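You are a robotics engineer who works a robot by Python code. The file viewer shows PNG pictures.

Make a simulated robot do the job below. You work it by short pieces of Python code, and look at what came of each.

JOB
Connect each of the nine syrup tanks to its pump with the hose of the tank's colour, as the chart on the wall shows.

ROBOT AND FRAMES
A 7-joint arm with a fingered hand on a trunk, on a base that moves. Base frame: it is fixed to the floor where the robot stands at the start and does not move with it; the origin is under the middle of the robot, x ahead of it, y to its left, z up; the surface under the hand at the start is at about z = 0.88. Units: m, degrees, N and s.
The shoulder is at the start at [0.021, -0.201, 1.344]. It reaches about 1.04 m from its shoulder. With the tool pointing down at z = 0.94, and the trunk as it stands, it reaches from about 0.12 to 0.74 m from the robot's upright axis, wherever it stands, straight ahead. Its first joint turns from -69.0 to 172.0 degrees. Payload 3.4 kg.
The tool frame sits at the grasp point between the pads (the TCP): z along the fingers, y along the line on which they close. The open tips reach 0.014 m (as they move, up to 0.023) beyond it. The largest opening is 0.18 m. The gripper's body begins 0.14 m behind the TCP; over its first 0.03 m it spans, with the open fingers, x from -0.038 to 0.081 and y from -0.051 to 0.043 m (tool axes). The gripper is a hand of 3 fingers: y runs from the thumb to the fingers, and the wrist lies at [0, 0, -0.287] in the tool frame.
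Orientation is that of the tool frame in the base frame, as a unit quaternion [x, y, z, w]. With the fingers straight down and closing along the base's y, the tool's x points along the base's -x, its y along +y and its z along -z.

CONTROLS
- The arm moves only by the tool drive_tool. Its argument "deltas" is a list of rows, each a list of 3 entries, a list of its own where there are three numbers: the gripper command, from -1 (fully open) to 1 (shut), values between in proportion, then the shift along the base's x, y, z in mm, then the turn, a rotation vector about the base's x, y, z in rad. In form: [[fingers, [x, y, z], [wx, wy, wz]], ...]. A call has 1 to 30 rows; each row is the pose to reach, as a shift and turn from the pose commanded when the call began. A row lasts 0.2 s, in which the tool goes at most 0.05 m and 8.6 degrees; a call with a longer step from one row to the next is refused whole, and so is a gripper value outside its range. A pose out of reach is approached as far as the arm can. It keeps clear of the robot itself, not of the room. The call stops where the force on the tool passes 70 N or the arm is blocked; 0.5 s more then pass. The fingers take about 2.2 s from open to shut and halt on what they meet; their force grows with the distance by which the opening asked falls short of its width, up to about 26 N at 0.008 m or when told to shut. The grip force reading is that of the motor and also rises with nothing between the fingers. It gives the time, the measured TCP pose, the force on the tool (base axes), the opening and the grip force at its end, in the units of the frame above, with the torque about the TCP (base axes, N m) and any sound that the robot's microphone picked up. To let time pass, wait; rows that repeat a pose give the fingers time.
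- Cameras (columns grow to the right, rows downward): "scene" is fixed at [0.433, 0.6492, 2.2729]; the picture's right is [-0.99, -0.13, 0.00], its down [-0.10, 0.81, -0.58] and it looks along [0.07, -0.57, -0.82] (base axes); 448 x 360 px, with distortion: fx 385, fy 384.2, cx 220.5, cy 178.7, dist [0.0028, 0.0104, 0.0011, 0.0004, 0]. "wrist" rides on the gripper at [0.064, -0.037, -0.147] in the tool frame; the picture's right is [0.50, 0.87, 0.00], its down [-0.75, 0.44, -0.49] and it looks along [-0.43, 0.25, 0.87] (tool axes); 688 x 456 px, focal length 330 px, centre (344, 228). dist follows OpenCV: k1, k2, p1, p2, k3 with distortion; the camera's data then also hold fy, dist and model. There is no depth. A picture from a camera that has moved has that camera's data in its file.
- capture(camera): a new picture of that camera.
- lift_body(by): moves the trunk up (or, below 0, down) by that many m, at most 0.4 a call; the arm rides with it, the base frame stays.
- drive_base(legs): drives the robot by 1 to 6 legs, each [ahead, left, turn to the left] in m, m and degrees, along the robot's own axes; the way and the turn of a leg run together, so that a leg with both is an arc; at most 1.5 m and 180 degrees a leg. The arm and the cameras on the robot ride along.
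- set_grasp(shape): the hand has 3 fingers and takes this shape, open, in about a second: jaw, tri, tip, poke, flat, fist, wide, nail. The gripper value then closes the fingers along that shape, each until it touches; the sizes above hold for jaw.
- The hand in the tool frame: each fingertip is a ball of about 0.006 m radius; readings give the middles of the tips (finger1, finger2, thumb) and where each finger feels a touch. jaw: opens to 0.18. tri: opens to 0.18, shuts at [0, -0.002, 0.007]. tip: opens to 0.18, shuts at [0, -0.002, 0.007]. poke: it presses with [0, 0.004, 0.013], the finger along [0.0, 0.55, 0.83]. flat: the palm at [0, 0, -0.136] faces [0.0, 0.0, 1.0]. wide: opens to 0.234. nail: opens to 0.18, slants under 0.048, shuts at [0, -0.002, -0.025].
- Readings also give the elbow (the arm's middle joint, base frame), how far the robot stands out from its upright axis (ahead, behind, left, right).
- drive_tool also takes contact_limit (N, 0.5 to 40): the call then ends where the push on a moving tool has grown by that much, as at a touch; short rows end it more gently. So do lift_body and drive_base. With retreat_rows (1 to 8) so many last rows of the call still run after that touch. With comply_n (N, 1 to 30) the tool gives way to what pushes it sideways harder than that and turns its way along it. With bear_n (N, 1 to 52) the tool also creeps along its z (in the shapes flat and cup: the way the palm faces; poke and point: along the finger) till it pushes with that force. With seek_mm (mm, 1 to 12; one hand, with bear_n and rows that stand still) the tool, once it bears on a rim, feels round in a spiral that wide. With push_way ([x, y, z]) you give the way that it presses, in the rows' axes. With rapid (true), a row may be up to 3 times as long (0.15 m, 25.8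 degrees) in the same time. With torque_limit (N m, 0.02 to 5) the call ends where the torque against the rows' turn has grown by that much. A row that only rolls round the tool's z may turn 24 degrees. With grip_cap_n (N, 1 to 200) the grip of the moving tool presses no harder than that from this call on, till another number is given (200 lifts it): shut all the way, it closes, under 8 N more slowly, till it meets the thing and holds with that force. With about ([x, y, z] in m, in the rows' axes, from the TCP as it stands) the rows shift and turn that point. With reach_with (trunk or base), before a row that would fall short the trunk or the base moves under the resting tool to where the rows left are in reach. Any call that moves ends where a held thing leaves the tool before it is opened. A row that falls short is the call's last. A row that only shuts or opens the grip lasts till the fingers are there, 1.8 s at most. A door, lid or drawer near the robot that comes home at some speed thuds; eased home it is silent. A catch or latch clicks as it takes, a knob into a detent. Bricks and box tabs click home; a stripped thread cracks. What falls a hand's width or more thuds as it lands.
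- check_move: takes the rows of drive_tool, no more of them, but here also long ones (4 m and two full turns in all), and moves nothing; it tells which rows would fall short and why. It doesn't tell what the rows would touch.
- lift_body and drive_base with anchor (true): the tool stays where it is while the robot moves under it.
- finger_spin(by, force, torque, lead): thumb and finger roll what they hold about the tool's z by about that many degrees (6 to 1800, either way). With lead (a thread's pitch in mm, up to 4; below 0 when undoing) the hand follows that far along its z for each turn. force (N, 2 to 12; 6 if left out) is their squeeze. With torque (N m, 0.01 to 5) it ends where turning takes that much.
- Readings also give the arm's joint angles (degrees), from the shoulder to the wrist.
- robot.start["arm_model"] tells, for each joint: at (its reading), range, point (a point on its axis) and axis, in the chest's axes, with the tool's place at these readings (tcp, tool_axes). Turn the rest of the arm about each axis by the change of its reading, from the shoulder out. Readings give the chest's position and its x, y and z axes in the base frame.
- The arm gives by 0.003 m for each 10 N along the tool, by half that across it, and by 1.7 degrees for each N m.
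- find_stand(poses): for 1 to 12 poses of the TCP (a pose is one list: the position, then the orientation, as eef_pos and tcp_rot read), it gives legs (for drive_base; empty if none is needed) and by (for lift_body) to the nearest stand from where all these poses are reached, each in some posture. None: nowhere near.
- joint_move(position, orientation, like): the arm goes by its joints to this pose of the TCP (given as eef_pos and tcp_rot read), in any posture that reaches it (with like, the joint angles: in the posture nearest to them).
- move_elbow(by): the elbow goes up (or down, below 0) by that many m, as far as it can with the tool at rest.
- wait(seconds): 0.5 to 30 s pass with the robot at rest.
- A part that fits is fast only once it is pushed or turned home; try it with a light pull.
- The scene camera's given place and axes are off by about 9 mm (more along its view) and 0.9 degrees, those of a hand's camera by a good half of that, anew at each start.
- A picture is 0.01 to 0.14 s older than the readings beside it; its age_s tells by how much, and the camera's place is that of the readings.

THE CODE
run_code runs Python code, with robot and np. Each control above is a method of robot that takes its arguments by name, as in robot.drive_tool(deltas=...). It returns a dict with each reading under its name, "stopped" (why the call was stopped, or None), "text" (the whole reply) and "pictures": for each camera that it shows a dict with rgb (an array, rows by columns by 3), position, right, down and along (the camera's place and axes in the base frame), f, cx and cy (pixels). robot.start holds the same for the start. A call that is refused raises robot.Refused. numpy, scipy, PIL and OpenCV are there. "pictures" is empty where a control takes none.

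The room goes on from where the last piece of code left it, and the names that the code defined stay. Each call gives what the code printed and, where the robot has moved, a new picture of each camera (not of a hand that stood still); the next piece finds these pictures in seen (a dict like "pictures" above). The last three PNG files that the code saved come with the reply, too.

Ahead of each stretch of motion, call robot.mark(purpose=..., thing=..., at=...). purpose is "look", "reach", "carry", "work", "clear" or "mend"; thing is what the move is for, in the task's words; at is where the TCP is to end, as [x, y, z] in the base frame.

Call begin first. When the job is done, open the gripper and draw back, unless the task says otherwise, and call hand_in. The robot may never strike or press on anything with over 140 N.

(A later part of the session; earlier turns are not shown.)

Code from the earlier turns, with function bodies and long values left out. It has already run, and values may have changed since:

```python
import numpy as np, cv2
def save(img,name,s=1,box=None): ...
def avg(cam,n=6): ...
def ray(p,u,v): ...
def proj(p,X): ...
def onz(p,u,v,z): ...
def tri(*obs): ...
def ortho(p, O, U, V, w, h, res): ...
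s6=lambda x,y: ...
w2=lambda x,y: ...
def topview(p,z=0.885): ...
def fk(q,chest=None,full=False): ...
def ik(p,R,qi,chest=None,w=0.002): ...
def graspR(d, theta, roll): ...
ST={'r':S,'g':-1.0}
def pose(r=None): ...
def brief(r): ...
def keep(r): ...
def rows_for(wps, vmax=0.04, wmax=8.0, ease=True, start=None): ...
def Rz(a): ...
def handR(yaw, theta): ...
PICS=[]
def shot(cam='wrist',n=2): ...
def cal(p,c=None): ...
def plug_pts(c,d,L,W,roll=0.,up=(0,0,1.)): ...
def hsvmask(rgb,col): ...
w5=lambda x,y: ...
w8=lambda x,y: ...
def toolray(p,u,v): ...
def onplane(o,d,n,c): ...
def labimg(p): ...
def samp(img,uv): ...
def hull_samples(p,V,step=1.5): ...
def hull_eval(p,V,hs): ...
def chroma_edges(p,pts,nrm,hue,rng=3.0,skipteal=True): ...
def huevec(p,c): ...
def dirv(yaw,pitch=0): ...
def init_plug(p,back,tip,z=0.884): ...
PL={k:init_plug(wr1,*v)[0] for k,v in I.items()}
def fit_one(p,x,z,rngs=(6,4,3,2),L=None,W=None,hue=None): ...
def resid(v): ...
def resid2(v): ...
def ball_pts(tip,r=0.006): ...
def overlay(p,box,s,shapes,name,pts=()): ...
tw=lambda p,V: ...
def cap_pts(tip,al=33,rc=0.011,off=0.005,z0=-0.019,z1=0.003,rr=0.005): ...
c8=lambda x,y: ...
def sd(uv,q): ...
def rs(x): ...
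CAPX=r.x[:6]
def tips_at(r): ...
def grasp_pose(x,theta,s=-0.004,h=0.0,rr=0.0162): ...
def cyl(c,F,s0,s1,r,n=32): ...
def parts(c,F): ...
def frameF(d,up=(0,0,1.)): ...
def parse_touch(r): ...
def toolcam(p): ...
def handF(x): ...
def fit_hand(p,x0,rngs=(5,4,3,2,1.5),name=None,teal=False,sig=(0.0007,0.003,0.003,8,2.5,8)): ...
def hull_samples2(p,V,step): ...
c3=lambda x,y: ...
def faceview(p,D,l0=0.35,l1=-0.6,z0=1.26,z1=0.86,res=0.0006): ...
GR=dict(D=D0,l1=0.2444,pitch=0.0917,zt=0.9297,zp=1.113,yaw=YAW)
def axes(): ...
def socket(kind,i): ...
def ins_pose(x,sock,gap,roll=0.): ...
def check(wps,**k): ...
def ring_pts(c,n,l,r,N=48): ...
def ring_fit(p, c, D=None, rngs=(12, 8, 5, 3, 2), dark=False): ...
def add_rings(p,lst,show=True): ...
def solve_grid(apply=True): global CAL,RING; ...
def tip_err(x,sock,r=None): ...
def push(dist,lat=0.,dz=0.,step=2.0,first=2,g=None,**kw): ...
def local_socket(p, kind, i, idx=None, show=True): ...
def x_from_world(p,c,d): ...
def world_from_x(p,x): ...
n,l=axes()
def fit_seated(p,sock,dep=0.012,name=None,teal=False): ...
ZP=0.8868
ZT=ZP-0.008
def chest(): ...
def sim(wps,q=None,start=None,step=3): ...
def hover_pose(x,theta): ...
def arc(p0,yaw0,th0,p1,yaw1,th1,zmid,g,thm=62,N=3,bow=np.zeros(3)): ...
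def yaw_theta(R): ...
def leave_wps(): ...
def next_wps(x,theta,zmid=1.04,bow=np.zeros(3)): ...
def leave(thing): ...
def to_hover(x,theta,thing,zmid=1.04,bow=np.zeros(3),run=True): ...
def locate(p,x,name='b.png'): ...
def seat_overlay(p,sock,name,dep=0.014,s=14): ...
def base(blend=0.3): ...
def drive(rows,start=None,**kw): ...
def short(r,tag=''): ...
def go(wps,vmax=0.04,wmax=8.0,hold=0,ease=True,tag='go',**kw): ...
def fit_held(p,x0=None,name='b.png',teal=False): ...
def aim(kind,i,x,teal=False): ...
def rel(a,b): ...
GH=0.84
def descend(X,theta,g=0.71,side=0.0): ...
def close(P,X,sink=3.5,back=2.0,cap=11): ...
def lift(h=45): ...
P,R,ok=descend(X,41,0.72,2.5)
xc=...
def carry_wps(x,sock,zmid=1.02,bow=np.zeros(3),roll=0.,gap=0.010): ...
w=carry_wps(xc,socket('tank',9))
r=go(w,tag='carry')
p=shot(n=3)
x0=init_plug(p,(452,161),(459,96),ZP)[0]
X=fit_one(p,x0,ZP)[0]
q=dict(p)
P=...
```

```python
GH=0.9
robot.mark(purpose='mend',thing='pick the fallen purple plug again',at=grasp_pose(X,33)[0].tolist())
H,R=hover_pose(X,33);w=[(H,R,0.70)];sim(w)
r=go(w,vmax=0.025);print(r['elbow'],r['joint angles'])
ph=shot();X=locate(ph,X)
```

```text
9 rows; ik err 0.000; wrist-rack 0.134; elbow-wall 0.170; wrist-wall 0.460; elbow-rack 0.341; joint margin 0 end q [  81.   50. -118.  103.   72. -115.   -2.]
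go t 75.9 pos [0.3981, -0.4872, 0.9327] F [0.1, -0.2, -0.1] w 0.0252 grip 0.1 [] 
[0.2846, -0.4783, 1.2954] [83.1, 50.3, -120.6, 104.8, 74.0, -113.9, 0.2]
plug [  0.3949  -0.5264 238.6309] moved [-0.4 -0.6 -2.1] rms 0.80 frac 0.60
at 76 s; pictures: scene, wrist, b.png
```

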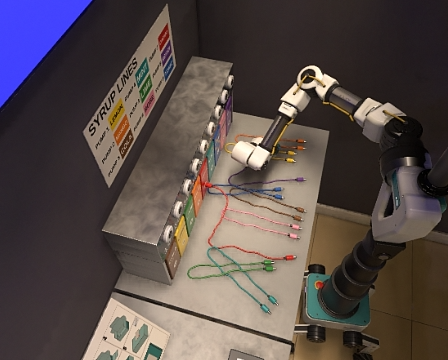

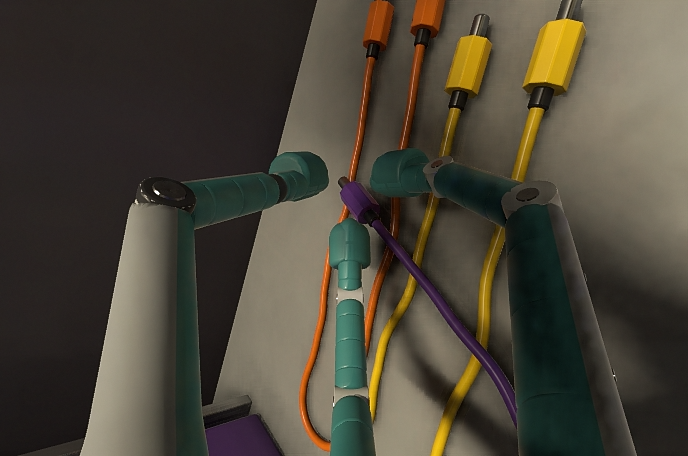

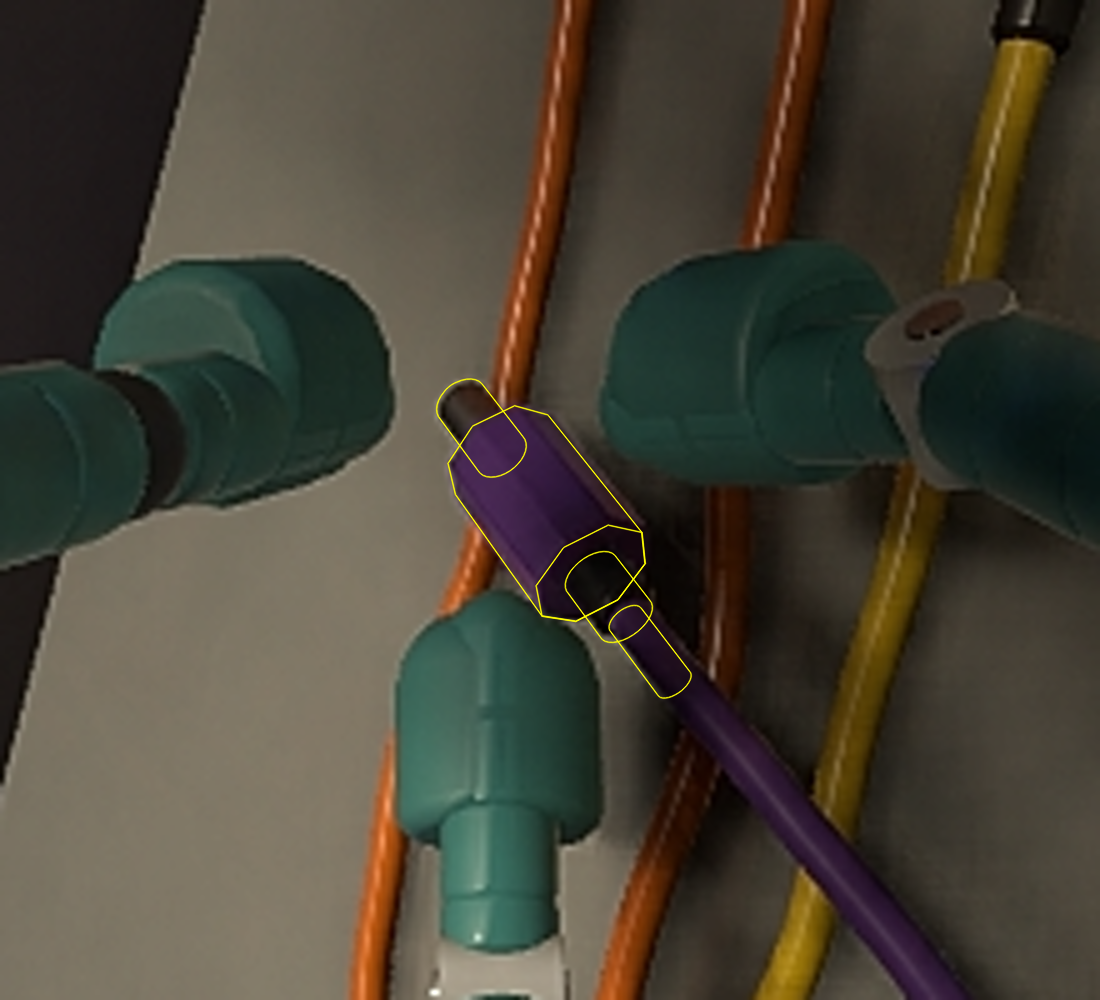

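```python
X[2]=240.0
P,R,ok=descend(X,33,0.72,0.5)
if ok:
    r=close(P,X,sink=3.0,back=1.5,cap=13);pc_=shot();xc=fit_held(pc_,[0,0,0.011,33],'a.png')
    r=lift(20);pc_=shot();xc=fit_held(pc_,xc)
```

```text
over t 77.2 pos [0.3955, -0.5226, 0.9039] F [0.2, -0.4, 0.1] w 0.0245 grip 0.1 [] 
touch t 78.6 pos [0.3969, -0.5213, 0.8999] F [0.1, 1.4, 2.7] w 0.0244 grip 0.0 [] STOP: stopped in row 5: the force on the tool changed by as much as was asked; the commanded pose now lies on the ro
   off (mm, along/side/up) [-0.5 -0.8  2.5] tip heights [0.011, 0.0087, 0.0327]
close t 80.2 pos [0.3976, -0.5217, 0.897] F [-0.6, 0.4, 1.0] w 0.0193 grip 12.8 ['mean force: [-0.69, 0.18, 1.01]', 'touch: [[0.0087, 0.003, 0.0043], [-0.0082, 0.0048, 0.0062], [-0.0007, -0.0055, 0.0057]]'] 
   tips [[0.0127, 0.0031, 0.0055], [-0.012, 0.0064, 0.0052], [0.0003, -0.0091, 0.004]]
hand fit [  0.0044  -0.0031   0.0004  23.8397   2.4756 -14.5033] sd [0.0006 0.0004 0.0016 0.6838 0.4781 2.6939] n [37, 19, 16, 9] rms 0.72 tip [ 0.0033 -0.0137  0.0252]
   slide 9.5 mm; touches in plug frame [[-6.4, -7.3, -1.8], [-4.7, 9.5, -4.2], [-1.3, 1.8, 5.4]]
lift t 81.5 pos [0.3968, -0.5202, 0.9175] F [-0.4, 0.8, -0.5] w 0.0186 grip 13.0 ['touch: [[0.0082, 0.0038, 0.0064], [-0.0078, 0.006, 0.007], [-0.0002, -0.0049, 0.0062]]'] 
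   tips [[0.0119, 0.0043, 0.0054], [-0.012, 0.0064, 0.0052], [-0.0002, -0.0076, 0.0041]]
hand fit [ 0.0011 -0.0032  0.0056 25.2802  0.335   1.8765] sd [0.0008 0.0005 0.0019 0.7854 0.6365 3.7565] n [38, 7, 25, 14] rms 0.58 tip [ 0.001  -0.0148  0.03  ]
   slide 6.5 mm; touches in plug frame [[-7.1, -9.3, -3.0], [-7.4, 6.7, -5.3], [-3.5, -0.9, 4.9]]
at 81 s; pictures: scene, wrist, a.png, b.png
```

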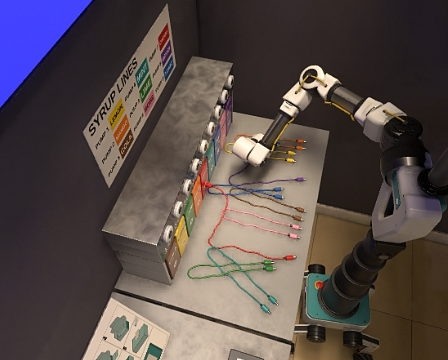

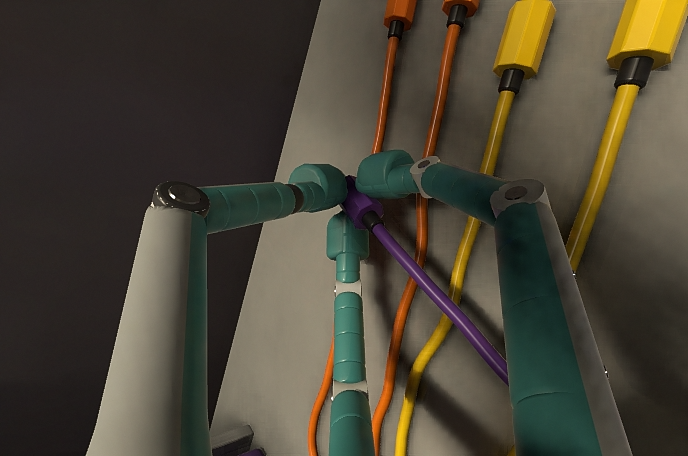

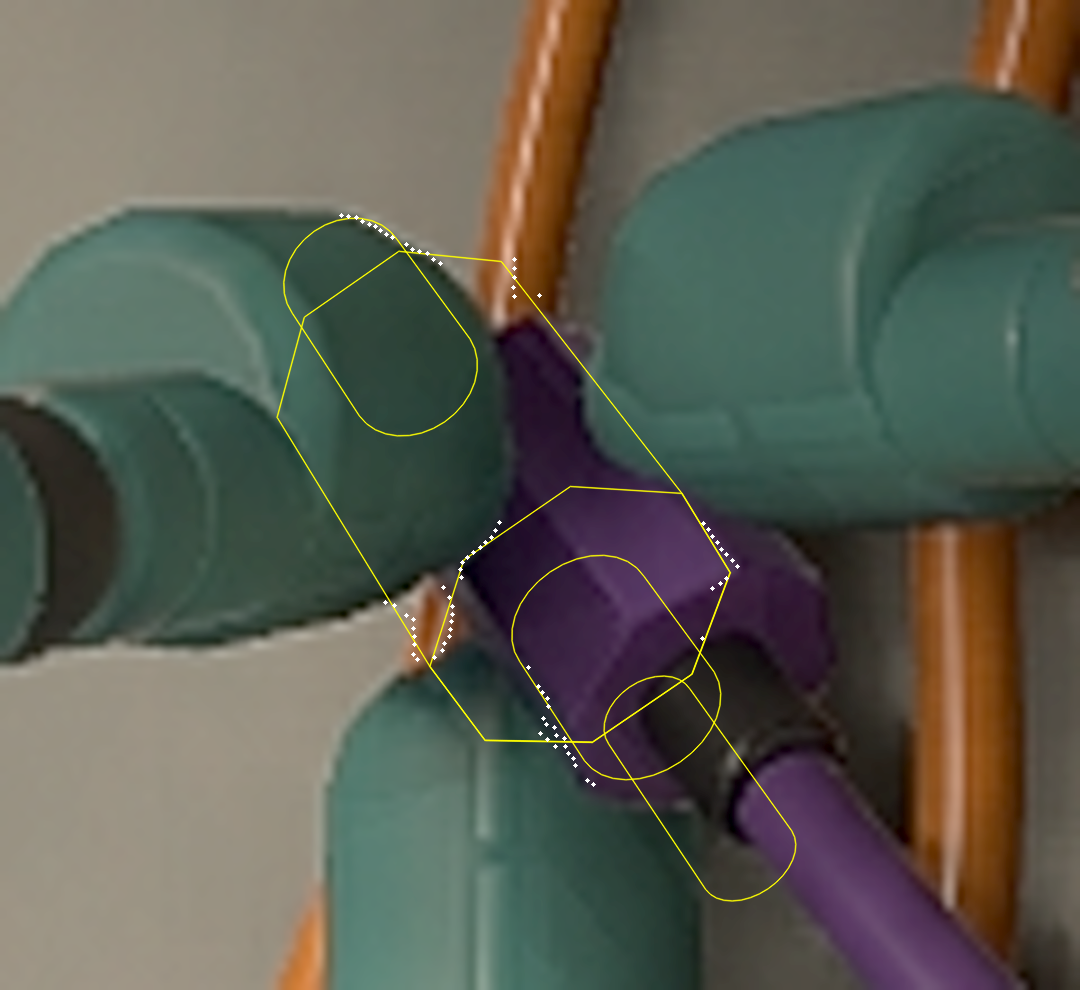

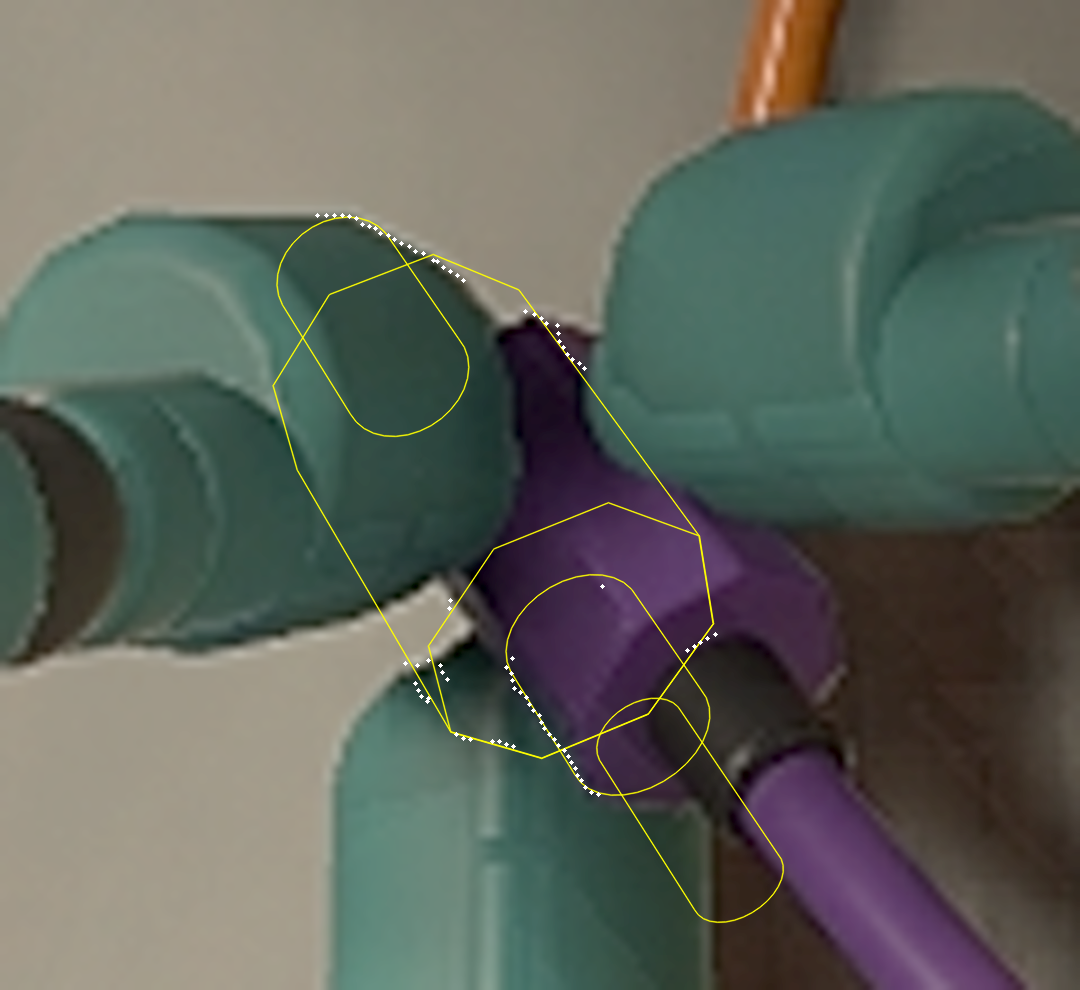

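```python
def grads(p):
    if 'gx' not in p:
        lab=cv2.GaussianBlur(labimg(p),(0,0),0.8);p['gx']=cv2.Sobel(lab,cv2.CV_32F,1,0,ksize=3)/8;p['gy']=cv2.Sobel(lab,cv2.CV_32F,0,1,ksize=3)/8
    return p['gx'],p['gy']
def edge_model(pc,x,caps):
    Pp=parts(x[:3],handF(x));UV={k:proj(pc,V) for k,V in Pp.items()};Q=[];N=[]
    for k,occ in (('body',['col','hose']),('rear',['col','hose']),('col',['hose'])):
        hs=hull_samples(pc,Pp[k],1.5) if k!='col' else hull_samples2(pc,Pp[k],1.5)
        q=hull_eval(pc,Pp[k],hs);ok=np.ones(len(q),bool)
        for o in occ: ok&=sd(UV[o],q)>1.0
        if k=='rear': ok&=sd(UV['body'],q)<-1.0
        if k=='body':
            for c in caps: ok&=sd(c,q)>1.5
        Q.append(q[ok]);N.append(hs[ok,3:])
    return np.vstack(Q),np.vstack(N)
def coarse(p,x0,span=12,dth=(-6,0,6)):
    pc=toolcam(p);gx,gy=grads(p);caps=[proj(pc,np.vstack([cap_pts(p['tips'][i],*CAPX),ball_pts(p['tips'][i])])) for i in (0,2)]
    sh=np.array([(a,b) for a in np.arange(-span,span+1,1.) for b in np.arange(-span,span+1,1.)]);best=[]
    for dt in dth:
        for roll in (0,-15,15):
            x=np.array(x0,float);x[3]+=dt;x[5]=roll;q,nn=edge_model(pc,x,caps)
            ij=np.round(q[None]+sh[:,None]).astype(int);g=np.linalg.norm(gx[ij[...,1],ij[...,0]]*nn[None,:,0:1]+gy[ij[...,1],ij[...,0]]*nn[None,:,1:2],axis=2)
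            s=np.sqrt(np.minimum(g,4)).mean(1);k=s.argmax();rear=x[:3]-handF(x)[:,0]*0.013;uv=proj(pc,rear)[0]+sh[k]
            X=onplane(*ray(pc,*uv),[1,0,0],rear[0]);x[:3]+=X-rear;best.append((s[k],x))
    best.sort(key=lambda a:-a[0]);return best[0][1]
def fit_held(p,x0=None,name='b.png',teal=False):
    t=parse_touch(p['r'])
    if x0 is None: x0=[0,0.004,0.010,33,0,0]
    xm=0 if t[0] is None or t[1] is None else (t[0][0]+t[1][0])/2
    x1=coarse(p,np.r_[xm,x0[1:4],0,0])
    x=fit_hand(p,x1,rngs=(3,2.5,2,1.5),name=name,teal=teal,sig=(0.0015,0.003,0.003,8,3,10));F0=handF(np.r_[x[:5],0])
    o=toolcam(p)['position'];v=x[:3]-o;v/=np.linalg.norm(v);A=[1/0.0016];b=[0]
    if t[2] is not None: A.append(v@F0[:,2]/0.0007);b.append(((np.array(t[2])-x[:3])@F0[:,2]-0.009)/0.0007)
    if t[0] is not None and t[1] is not None: A.append(v@F0[:,1]/0.0006);b.append((((np.array(t[0])+t[1])/2-x[:3])@F0[:,1]-0.0002)/0.0006)
    s=np.dot(A,b)/np.dot(A,A);x=x.copy();x[:3]+=v*s
    print('   slide %.1f mm; touches in plug frame'%(s*1000),[None if a is None else ((np.array(a)-x[:3])@F0*1000).round(1).tolist() for a in t]);return x
fit_held(PICS[-2],[0,0.004,0.010,32],'a.png');xc=fit_held(pc_,[0,0.004,0.010,32])
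```

```text
hand fit [ 0.0022  0.0051  0.005  31.3476  0.4915 -0.0752] sd [0.0004 0.0003 0.0011 0.6825 0.3457 2.2925] n [64, 42, 46, 13] rms 0.52 tip [ 0.002  -0.0089  0.0281]
   slide 1.3 mm; touches in plug frame [[-0.4, -6.9, 3.0], [0.5, 10.0, 0.5], [5.3, 2.4, 9.6]]
hand fit [ 0.0006  0.0049  0.0078 31.0382  0.3778 -2.4112] sd [0.0003 0.0002 0.0008 0.5171 0.2758 1.8621] n [76, 40, 62, 13] rms 0.48 tip [ 0.0004 -0.009   0.0309]
   slide -0.0 mm; touches in plug frame [[-0.6, -7.6, 1.6], [-1.1, 8.4, -0.6], [3.7, 0.8, 9.2]]
at 81 s; pictures: a.png, b.png
```

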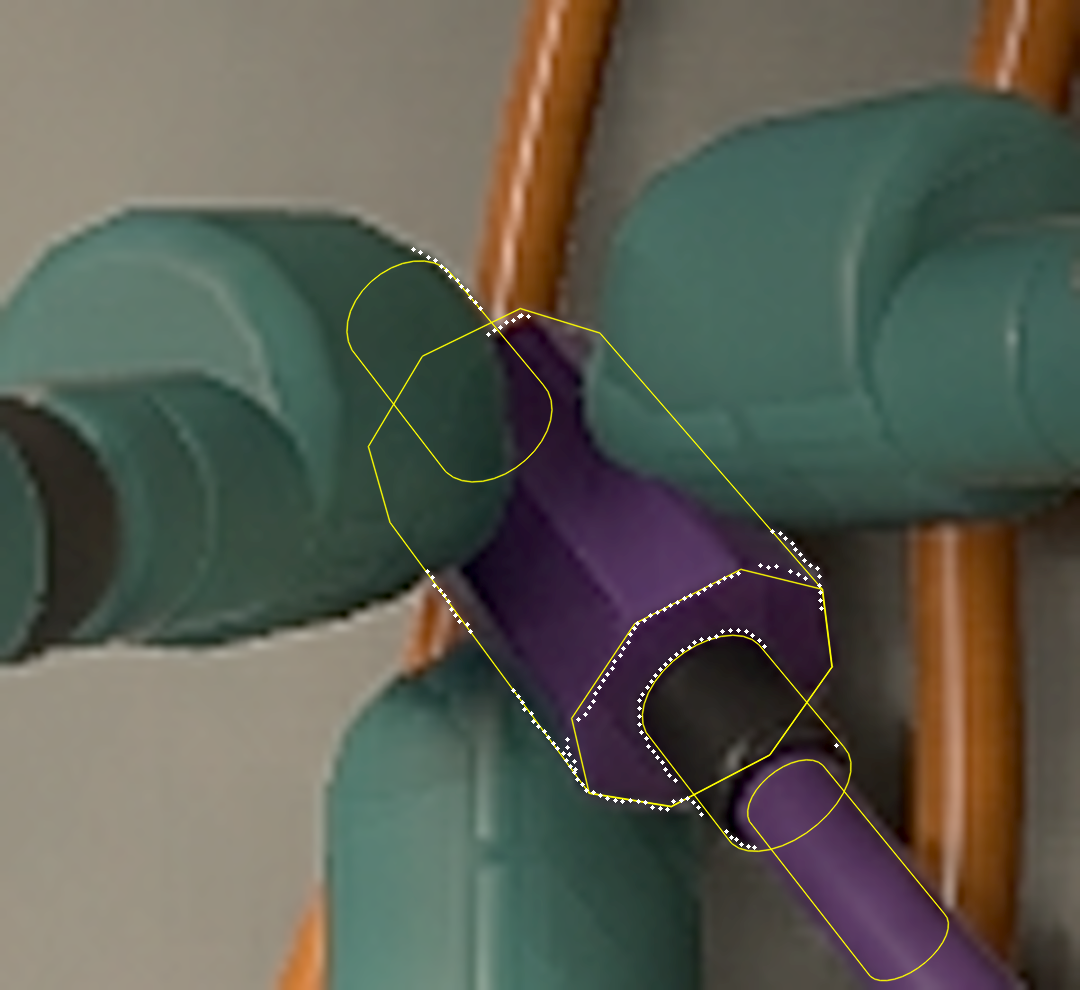

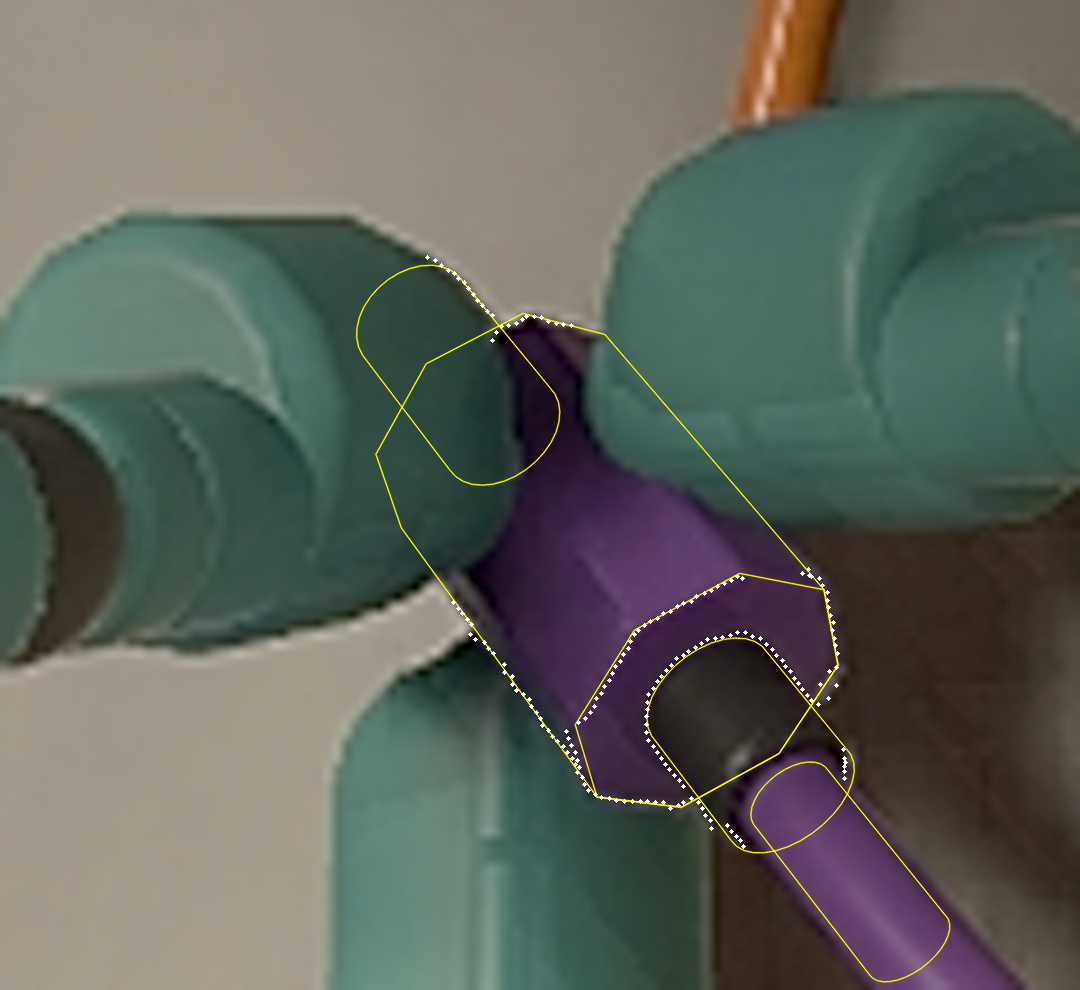

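```python
import inspect
def fingermask(p): return (labimg(p)[...,1]<-4.5).astype(np.float32)[...,None]
_hsv=hsvmask
def hsvmask(rgb,col):
    if col=='teal':
        lab=cv2.GaussianBlur(cv2.cvtColor(rgb.astype(np.float32)/255,cv2.COLOR_RGB2Lab),(0,0),0.6);return (lab[...,1]<-4)&(lab[...,2]<-lab[...,1]*0.45+1)
    return _hsv(rgb,col)
xc=fit_held(pc_,xc,None)
robot.mark(purpose='carry',thing='purple hose, first plug, to the purple tank',at=ins_pose(xc,socket('tank',9),-0.012)[0].tolist())
w=carry_wps(xc,socket('tank',9),zmid=0.98);sim(w)
r=go(w[:2],tag='carry1');print(r['elbow'],r['joint angles'],r['fingertips'])
if not r['stopped']: pc_=shot();xc=fit_held(pc_,xc)
```

```text
hand fit [ 0.0008  0.0049  0.0073 30.3942  0.5971 -2.2058] sd [0.0003 0.0002 0.0008 0.558  0.2993 1.8294] n [75, 39, 62, 6] rms 0.49 tip [ 0.0005 -0.0087  0.0306]
   slide 0.2 mm; touches in plug frame [[-0.4, -7.5, 1.6], [-0.9, 8.5, -0.6], [3.9, 0.9, 9.2]]
18 rows; ik err 0.000; wrist-rack 0.179; elbow-wall 0.113; wrist-wall 0.219; elbow-rack 0.393; joint margin 9 end q [  89.   88. -136.   95.  -49.  -22.  -36.]
carry1 t 83.7 pos [0.4592, -0.5378, 0.9796] F [0.0, -0.2, -0.9] w 0.0177 grip 13.1 ['touch: [[0.008, 0.0033, 0.0057], [-0.0083, 0.0052, 0.0064], [-0.0006, -0.0032, 0.006]]'] 
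[0.0961, -0.5803, 1.333] [94.3, 82.8, -123.1, 128.0, 38.9, -83.6, -59.0] [[0.012, 0.0035, 0.0052], [-0.0123, 0.0056, 0.0063], [0.0006, -0.006, 0.0042]]
hand fit [ 0.001   0.0077  0.0076 36.7879 -2.2289  0.9276] sd [0.0005 0.0004 0.001  0.88   0.6304 2.9418] n [66, 17, 53, 1] rms 0.41 tip [ 0.002  -0.0084  0.0292]
   slide -0.1 mm; touches in plug frame [[1.4, -7.0, 4.6], [0.2, 9.3, 2.7], [5.2, 1.8, 9.7]]
at 84 s; pictures: scene, wrist, b.png
```

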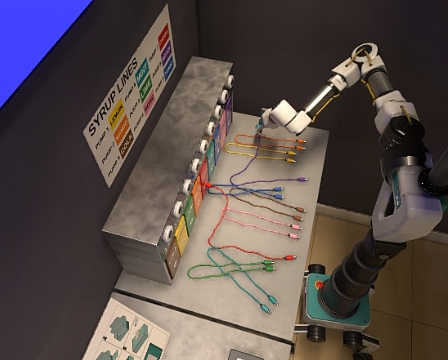

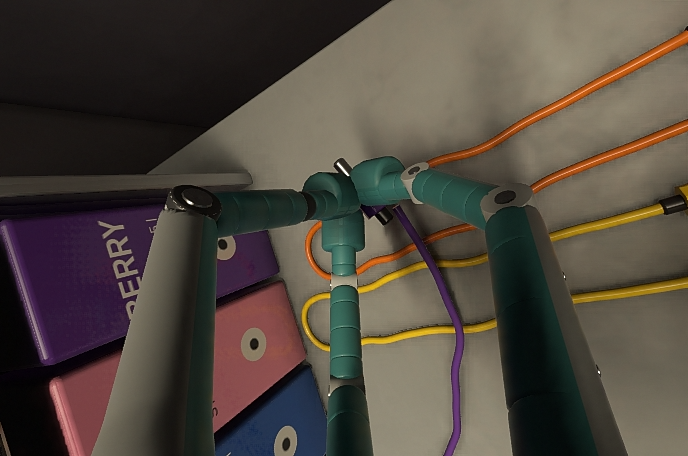

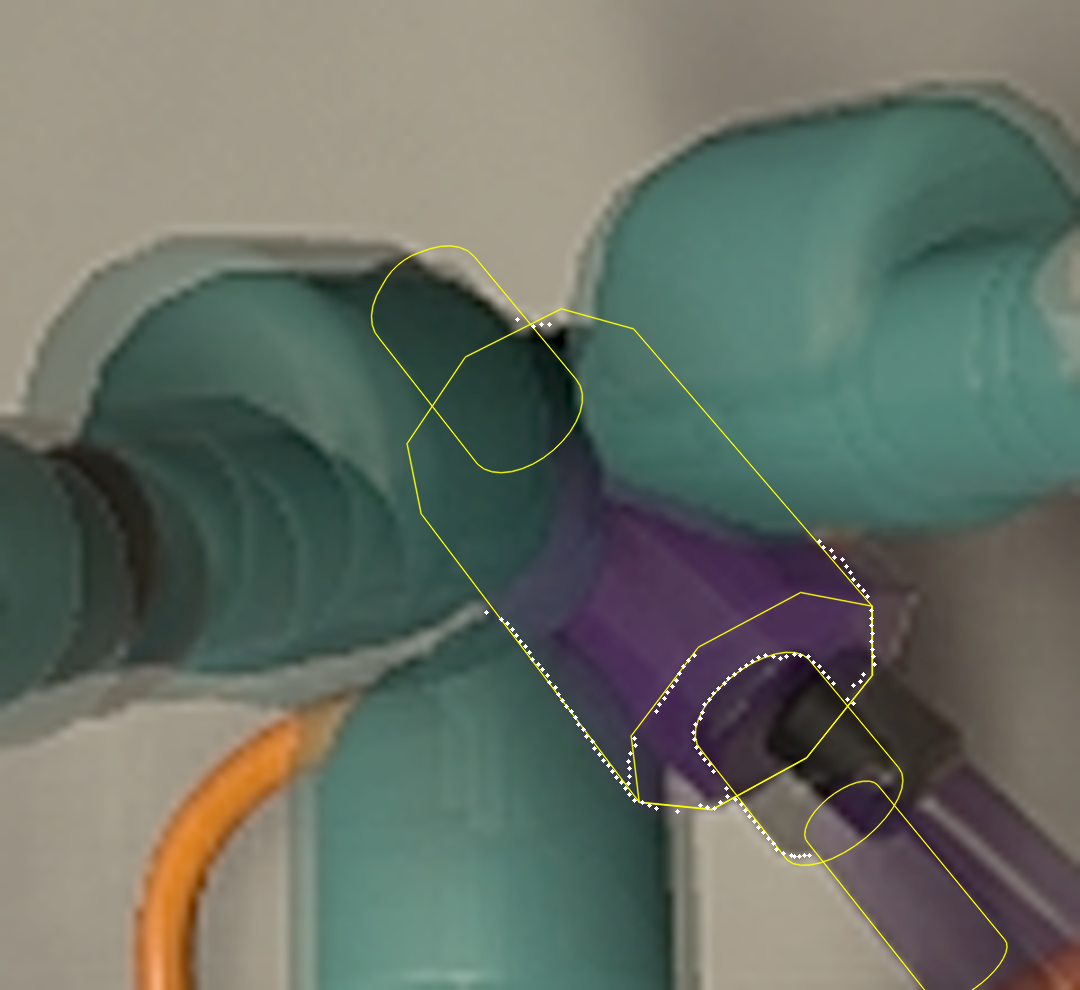

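```python
p=shot(n=1);print(p['r']['text'])
q=dict(p);q['rgb']=(255*(p['rgb']/255.)**0.7).astype(np.uint8);save(q['rgb'],'a.png',6,(280,130,480,290))
s_=shot('scene',4);save(s_['rgb'],'b.png',8,(200,90,340,200))
```

```text
time: 83.7
eef_pos: [0.4592, -0.5378, 0.9796]
tcp_rot: [-0.216, 0.929, -0.294, 0.069]
ft_force: [0.0, -0.2, -0.9]
moment: [0.0, -0.01, -0.05]
gripper_width: 0.0177
grip_force: 13.1
shape: jaw
fingertips: [[0.012, 0.0035, 0.0052], [-0.0123, 0.0056, 0.0063], [0.0006, -0.006, 0.0042]]
touch: [[0.008, 0.0033, 0.0057], [-0.0083, 0.0052, 0.0064], [-0.0006, -0.0032, 0.006]]
joint angles: [94.3, 82.8, -123.1, 128.0, 38.9, -83.6, -59.0]
elbow: [0.0961, -0.5803, 1.333]
joints allow a turn about the tool's z of: [230.0, -110.0]
trunk travel left (down, up): [-0.451, 0.092]
robot x, y, heading: [-0.0003, -0.0017, 0.1]
stands out: [0.489, 0.257, 0.237, 0.663]
chest position: [0.0024, -0.0074, 1.3451]
chest axes: [[1.0, 0.0001, -0.0061], [-0.0001, 1.0, 0.0059], [0.0061, -0.0059, 1.0]]
at 85 s; pictures: a.png, b.png
```

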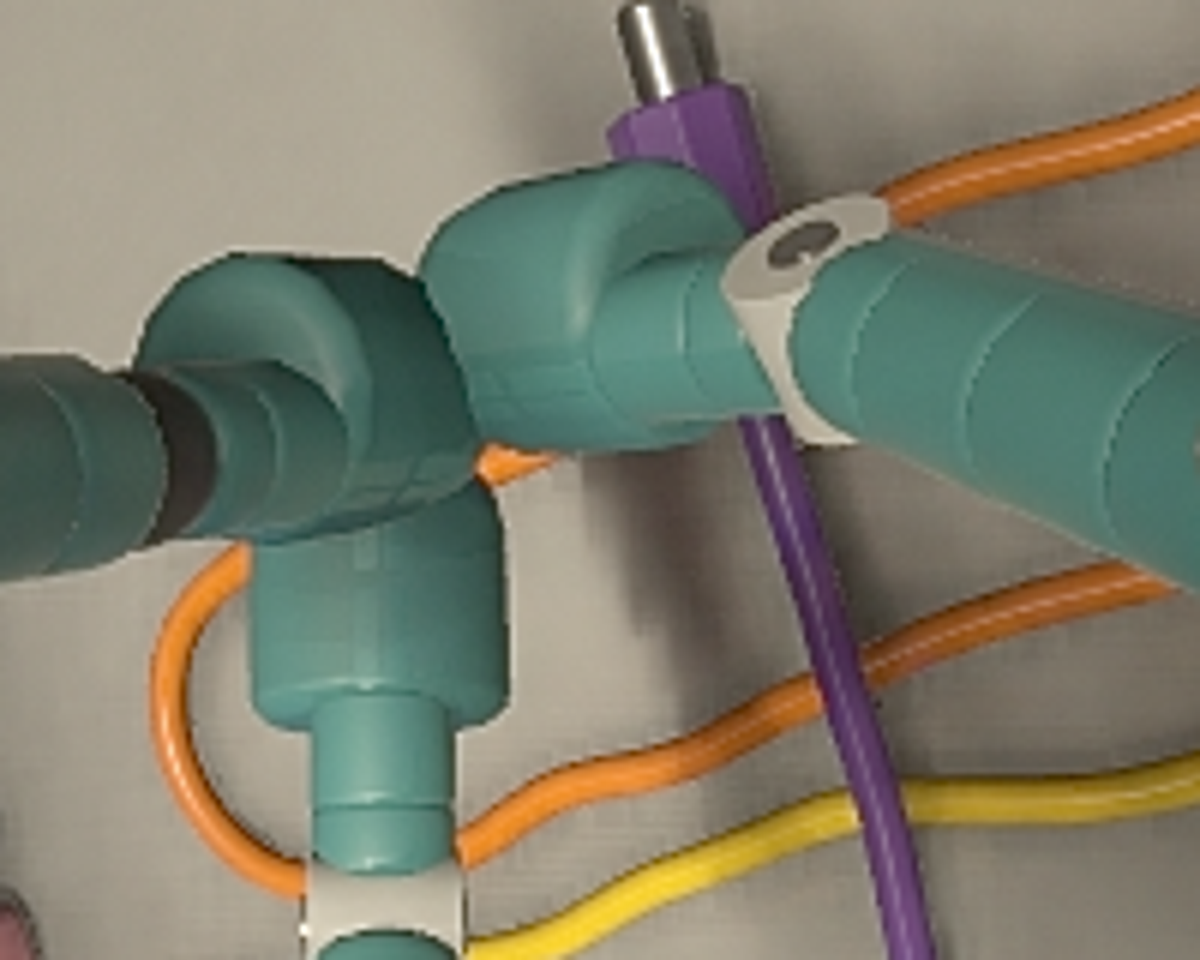

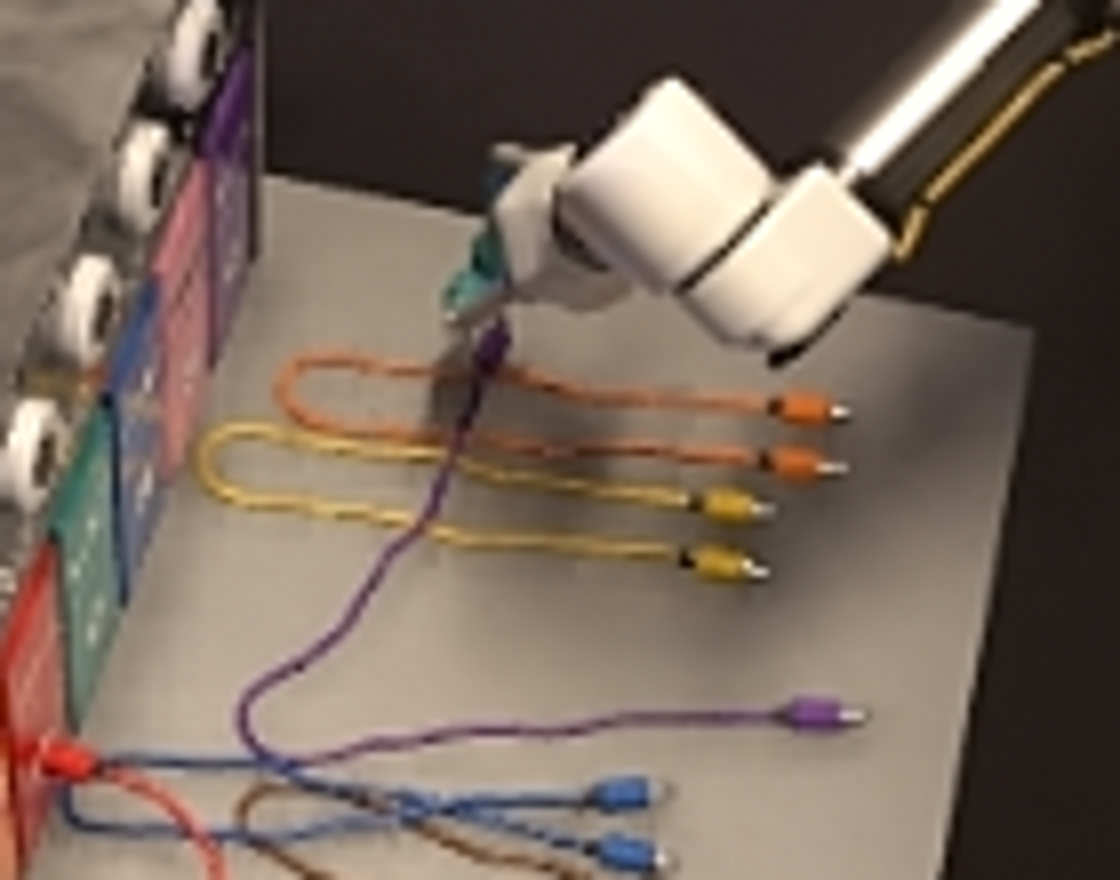

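```python
a=onz(cal(p),387.3,130.3,ZP);b=onz(cal(p),407.5,200,ZP);d=(a-b)/np.linalg.norm(a-b);X=np.r_[(a-d*0.027)[:2],np.degrees(np.arctan2(d[1],d[0]))%360];print(X)
robot.mark(purpose='mend',thing='pick the fallen purple plug again',at=grasp_pose(X,36)[0].tolist())
H,R=hover_pose(X,36);w=[(H,R,0.70)];sim(w)
r=go(w,vmax=0.025);print(r['elbow'],r['joint angles'])
ph=shot();X=locate(ph,X,'a.png')
xt=fit_hand(ph,x_from_world(ph,np.r_[X[:2],ZP+0.001],dirv(X[2])),name='b.png',sig=(0.003,0.003,0.002,8,6,12));c,d=world_from_x(ph,xt);print(c,np.degrees([np.arctan2(d[1],d[0]),np.arcsin(d[2])]))
```

```text
[  0.4578  -0.5593 260.5599]
7 rows; ik err 0.000; wrist-rack 0.163; elbow-wall 0.165; wrist-wall 0.416; elbow-rack 0.365; joint margin 7 end q [  82.   56. -121.  108.   53. -108.  -18.]
go t 86.5 pos [0.4469, -0.525, 0.9339] F [0.8, -1.0, -0.1] w 0.0259 grip 0.0 [] 
[0.2528, -0.5071, 1.2923] [81.5, 56.3, -120.5, 109.3, 53.1, -108.6, -17.6]
plug [  0.4577  -0.565  259.1409] moved [-0.1 -5.7 -1.4] rms 0.54 frac 0.76
hand fit [-0.0138  0.0142  0.0487 33.4256  0.5351  0.7596] sd [0.0004 0.0003 0.0011 0.5199 0.3182 2.2452] n [134, 20, 49, 32] rms 0.34 tip [-0.014  -0.0007  0.0713]
[ 0.4552 -0.5581  0.8939] [-99.0657  -2.3485]
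at 86 s; pictures: scene, wrist, a.png, b.png
```

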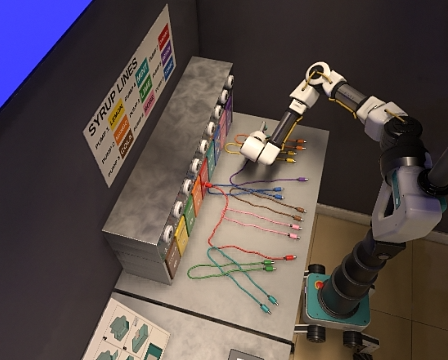

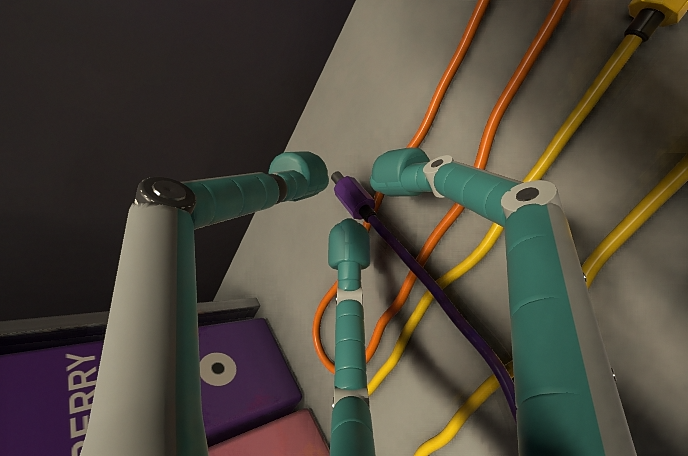

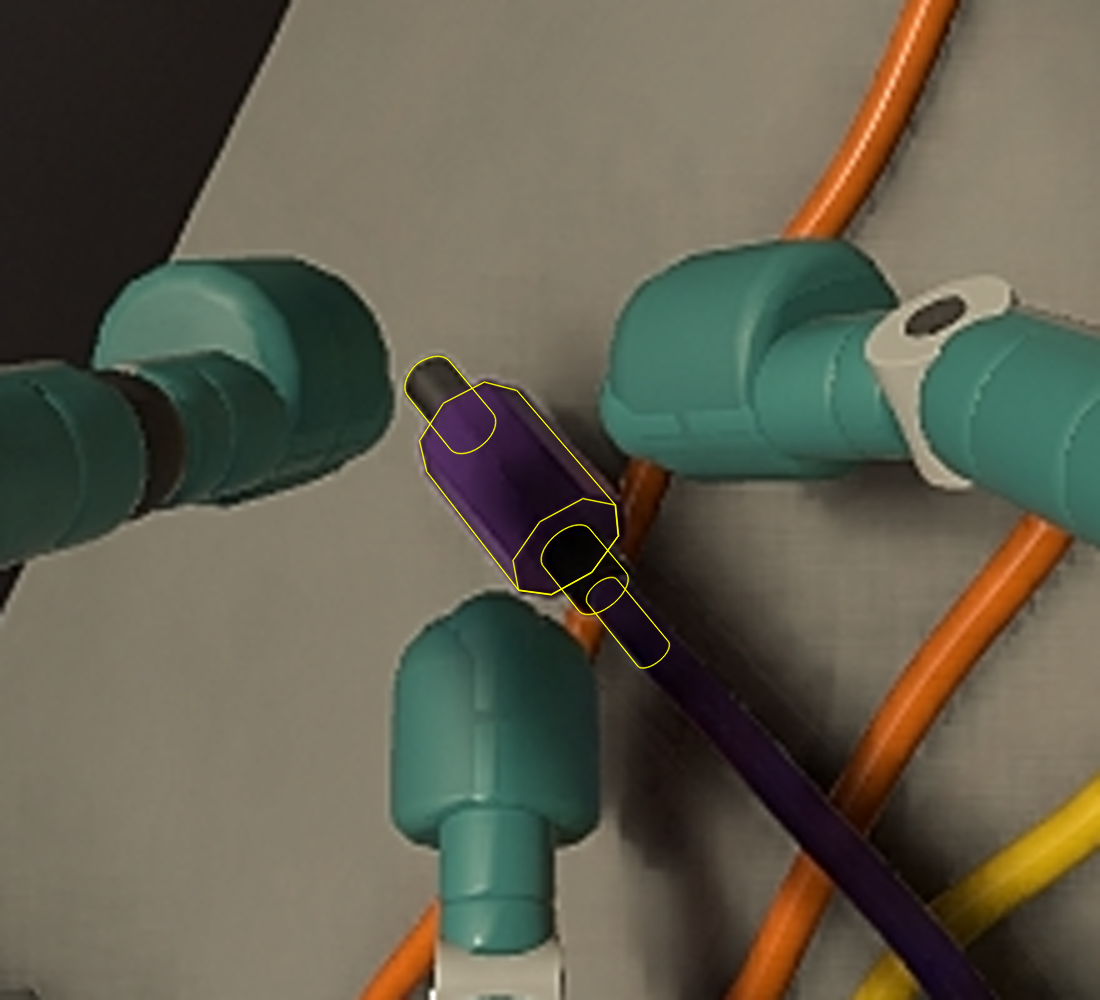

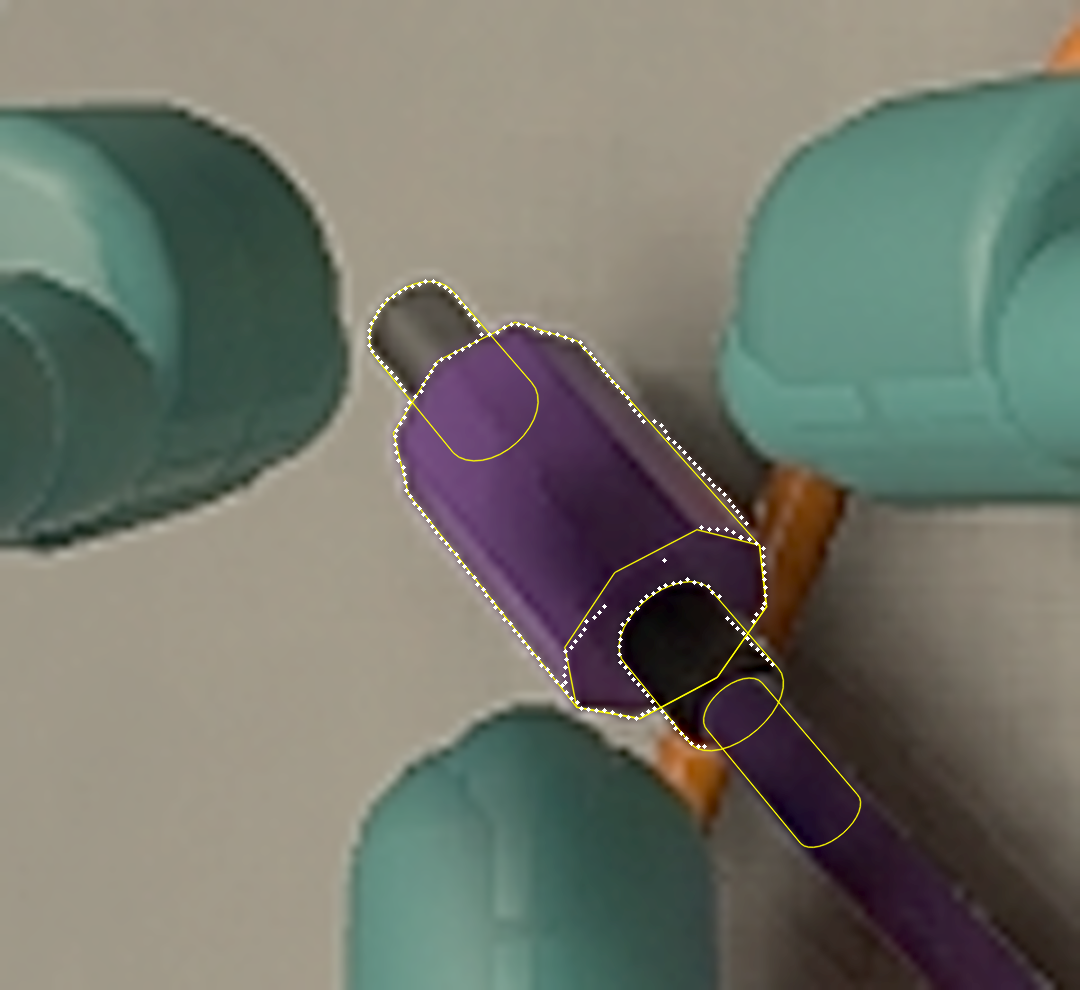

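```python
tipw=c+d*0.027;uv=proj(cal(ph),tipw)[0];print(tri((cal(ph),*uv),(cal(p),387.3,131.0)))
o=cal(ph)['position'];sh=[]
for z in (0.887,0.8895,0.892):
    cc=o+(c-o)*(z-o[2])/(c[2]-o[2]);print(z,cc);sh+=[parts(cc,frameF(d))[k] for k in('body','pin')]
q=dict(p);q['rgb']=(255*(p['rgb']/255.)**0.7).astype(np.uint8);overlay(q,(360,110,440,200),12,sh,'a.png')
print(local_socket(ph,'tank',9,[('tank',9)]))
```

```text
(array([ 0.4509, -0.5832,  0.8943]), [0.0004, 0.0004])
0.887 [ 0.4575 -0.5643  0.887 ]
0.8895 [ 0.4566 -0.562   0.8895]
0.892 [ 0.4558 -0.5598  0.892 ]
rings [('tank', 9, 48)] shift mm [-1.2 -1.5 -1.8]
[ 0.6117 -0.568   0.9368]
at 86 s; pictures: a.png
```

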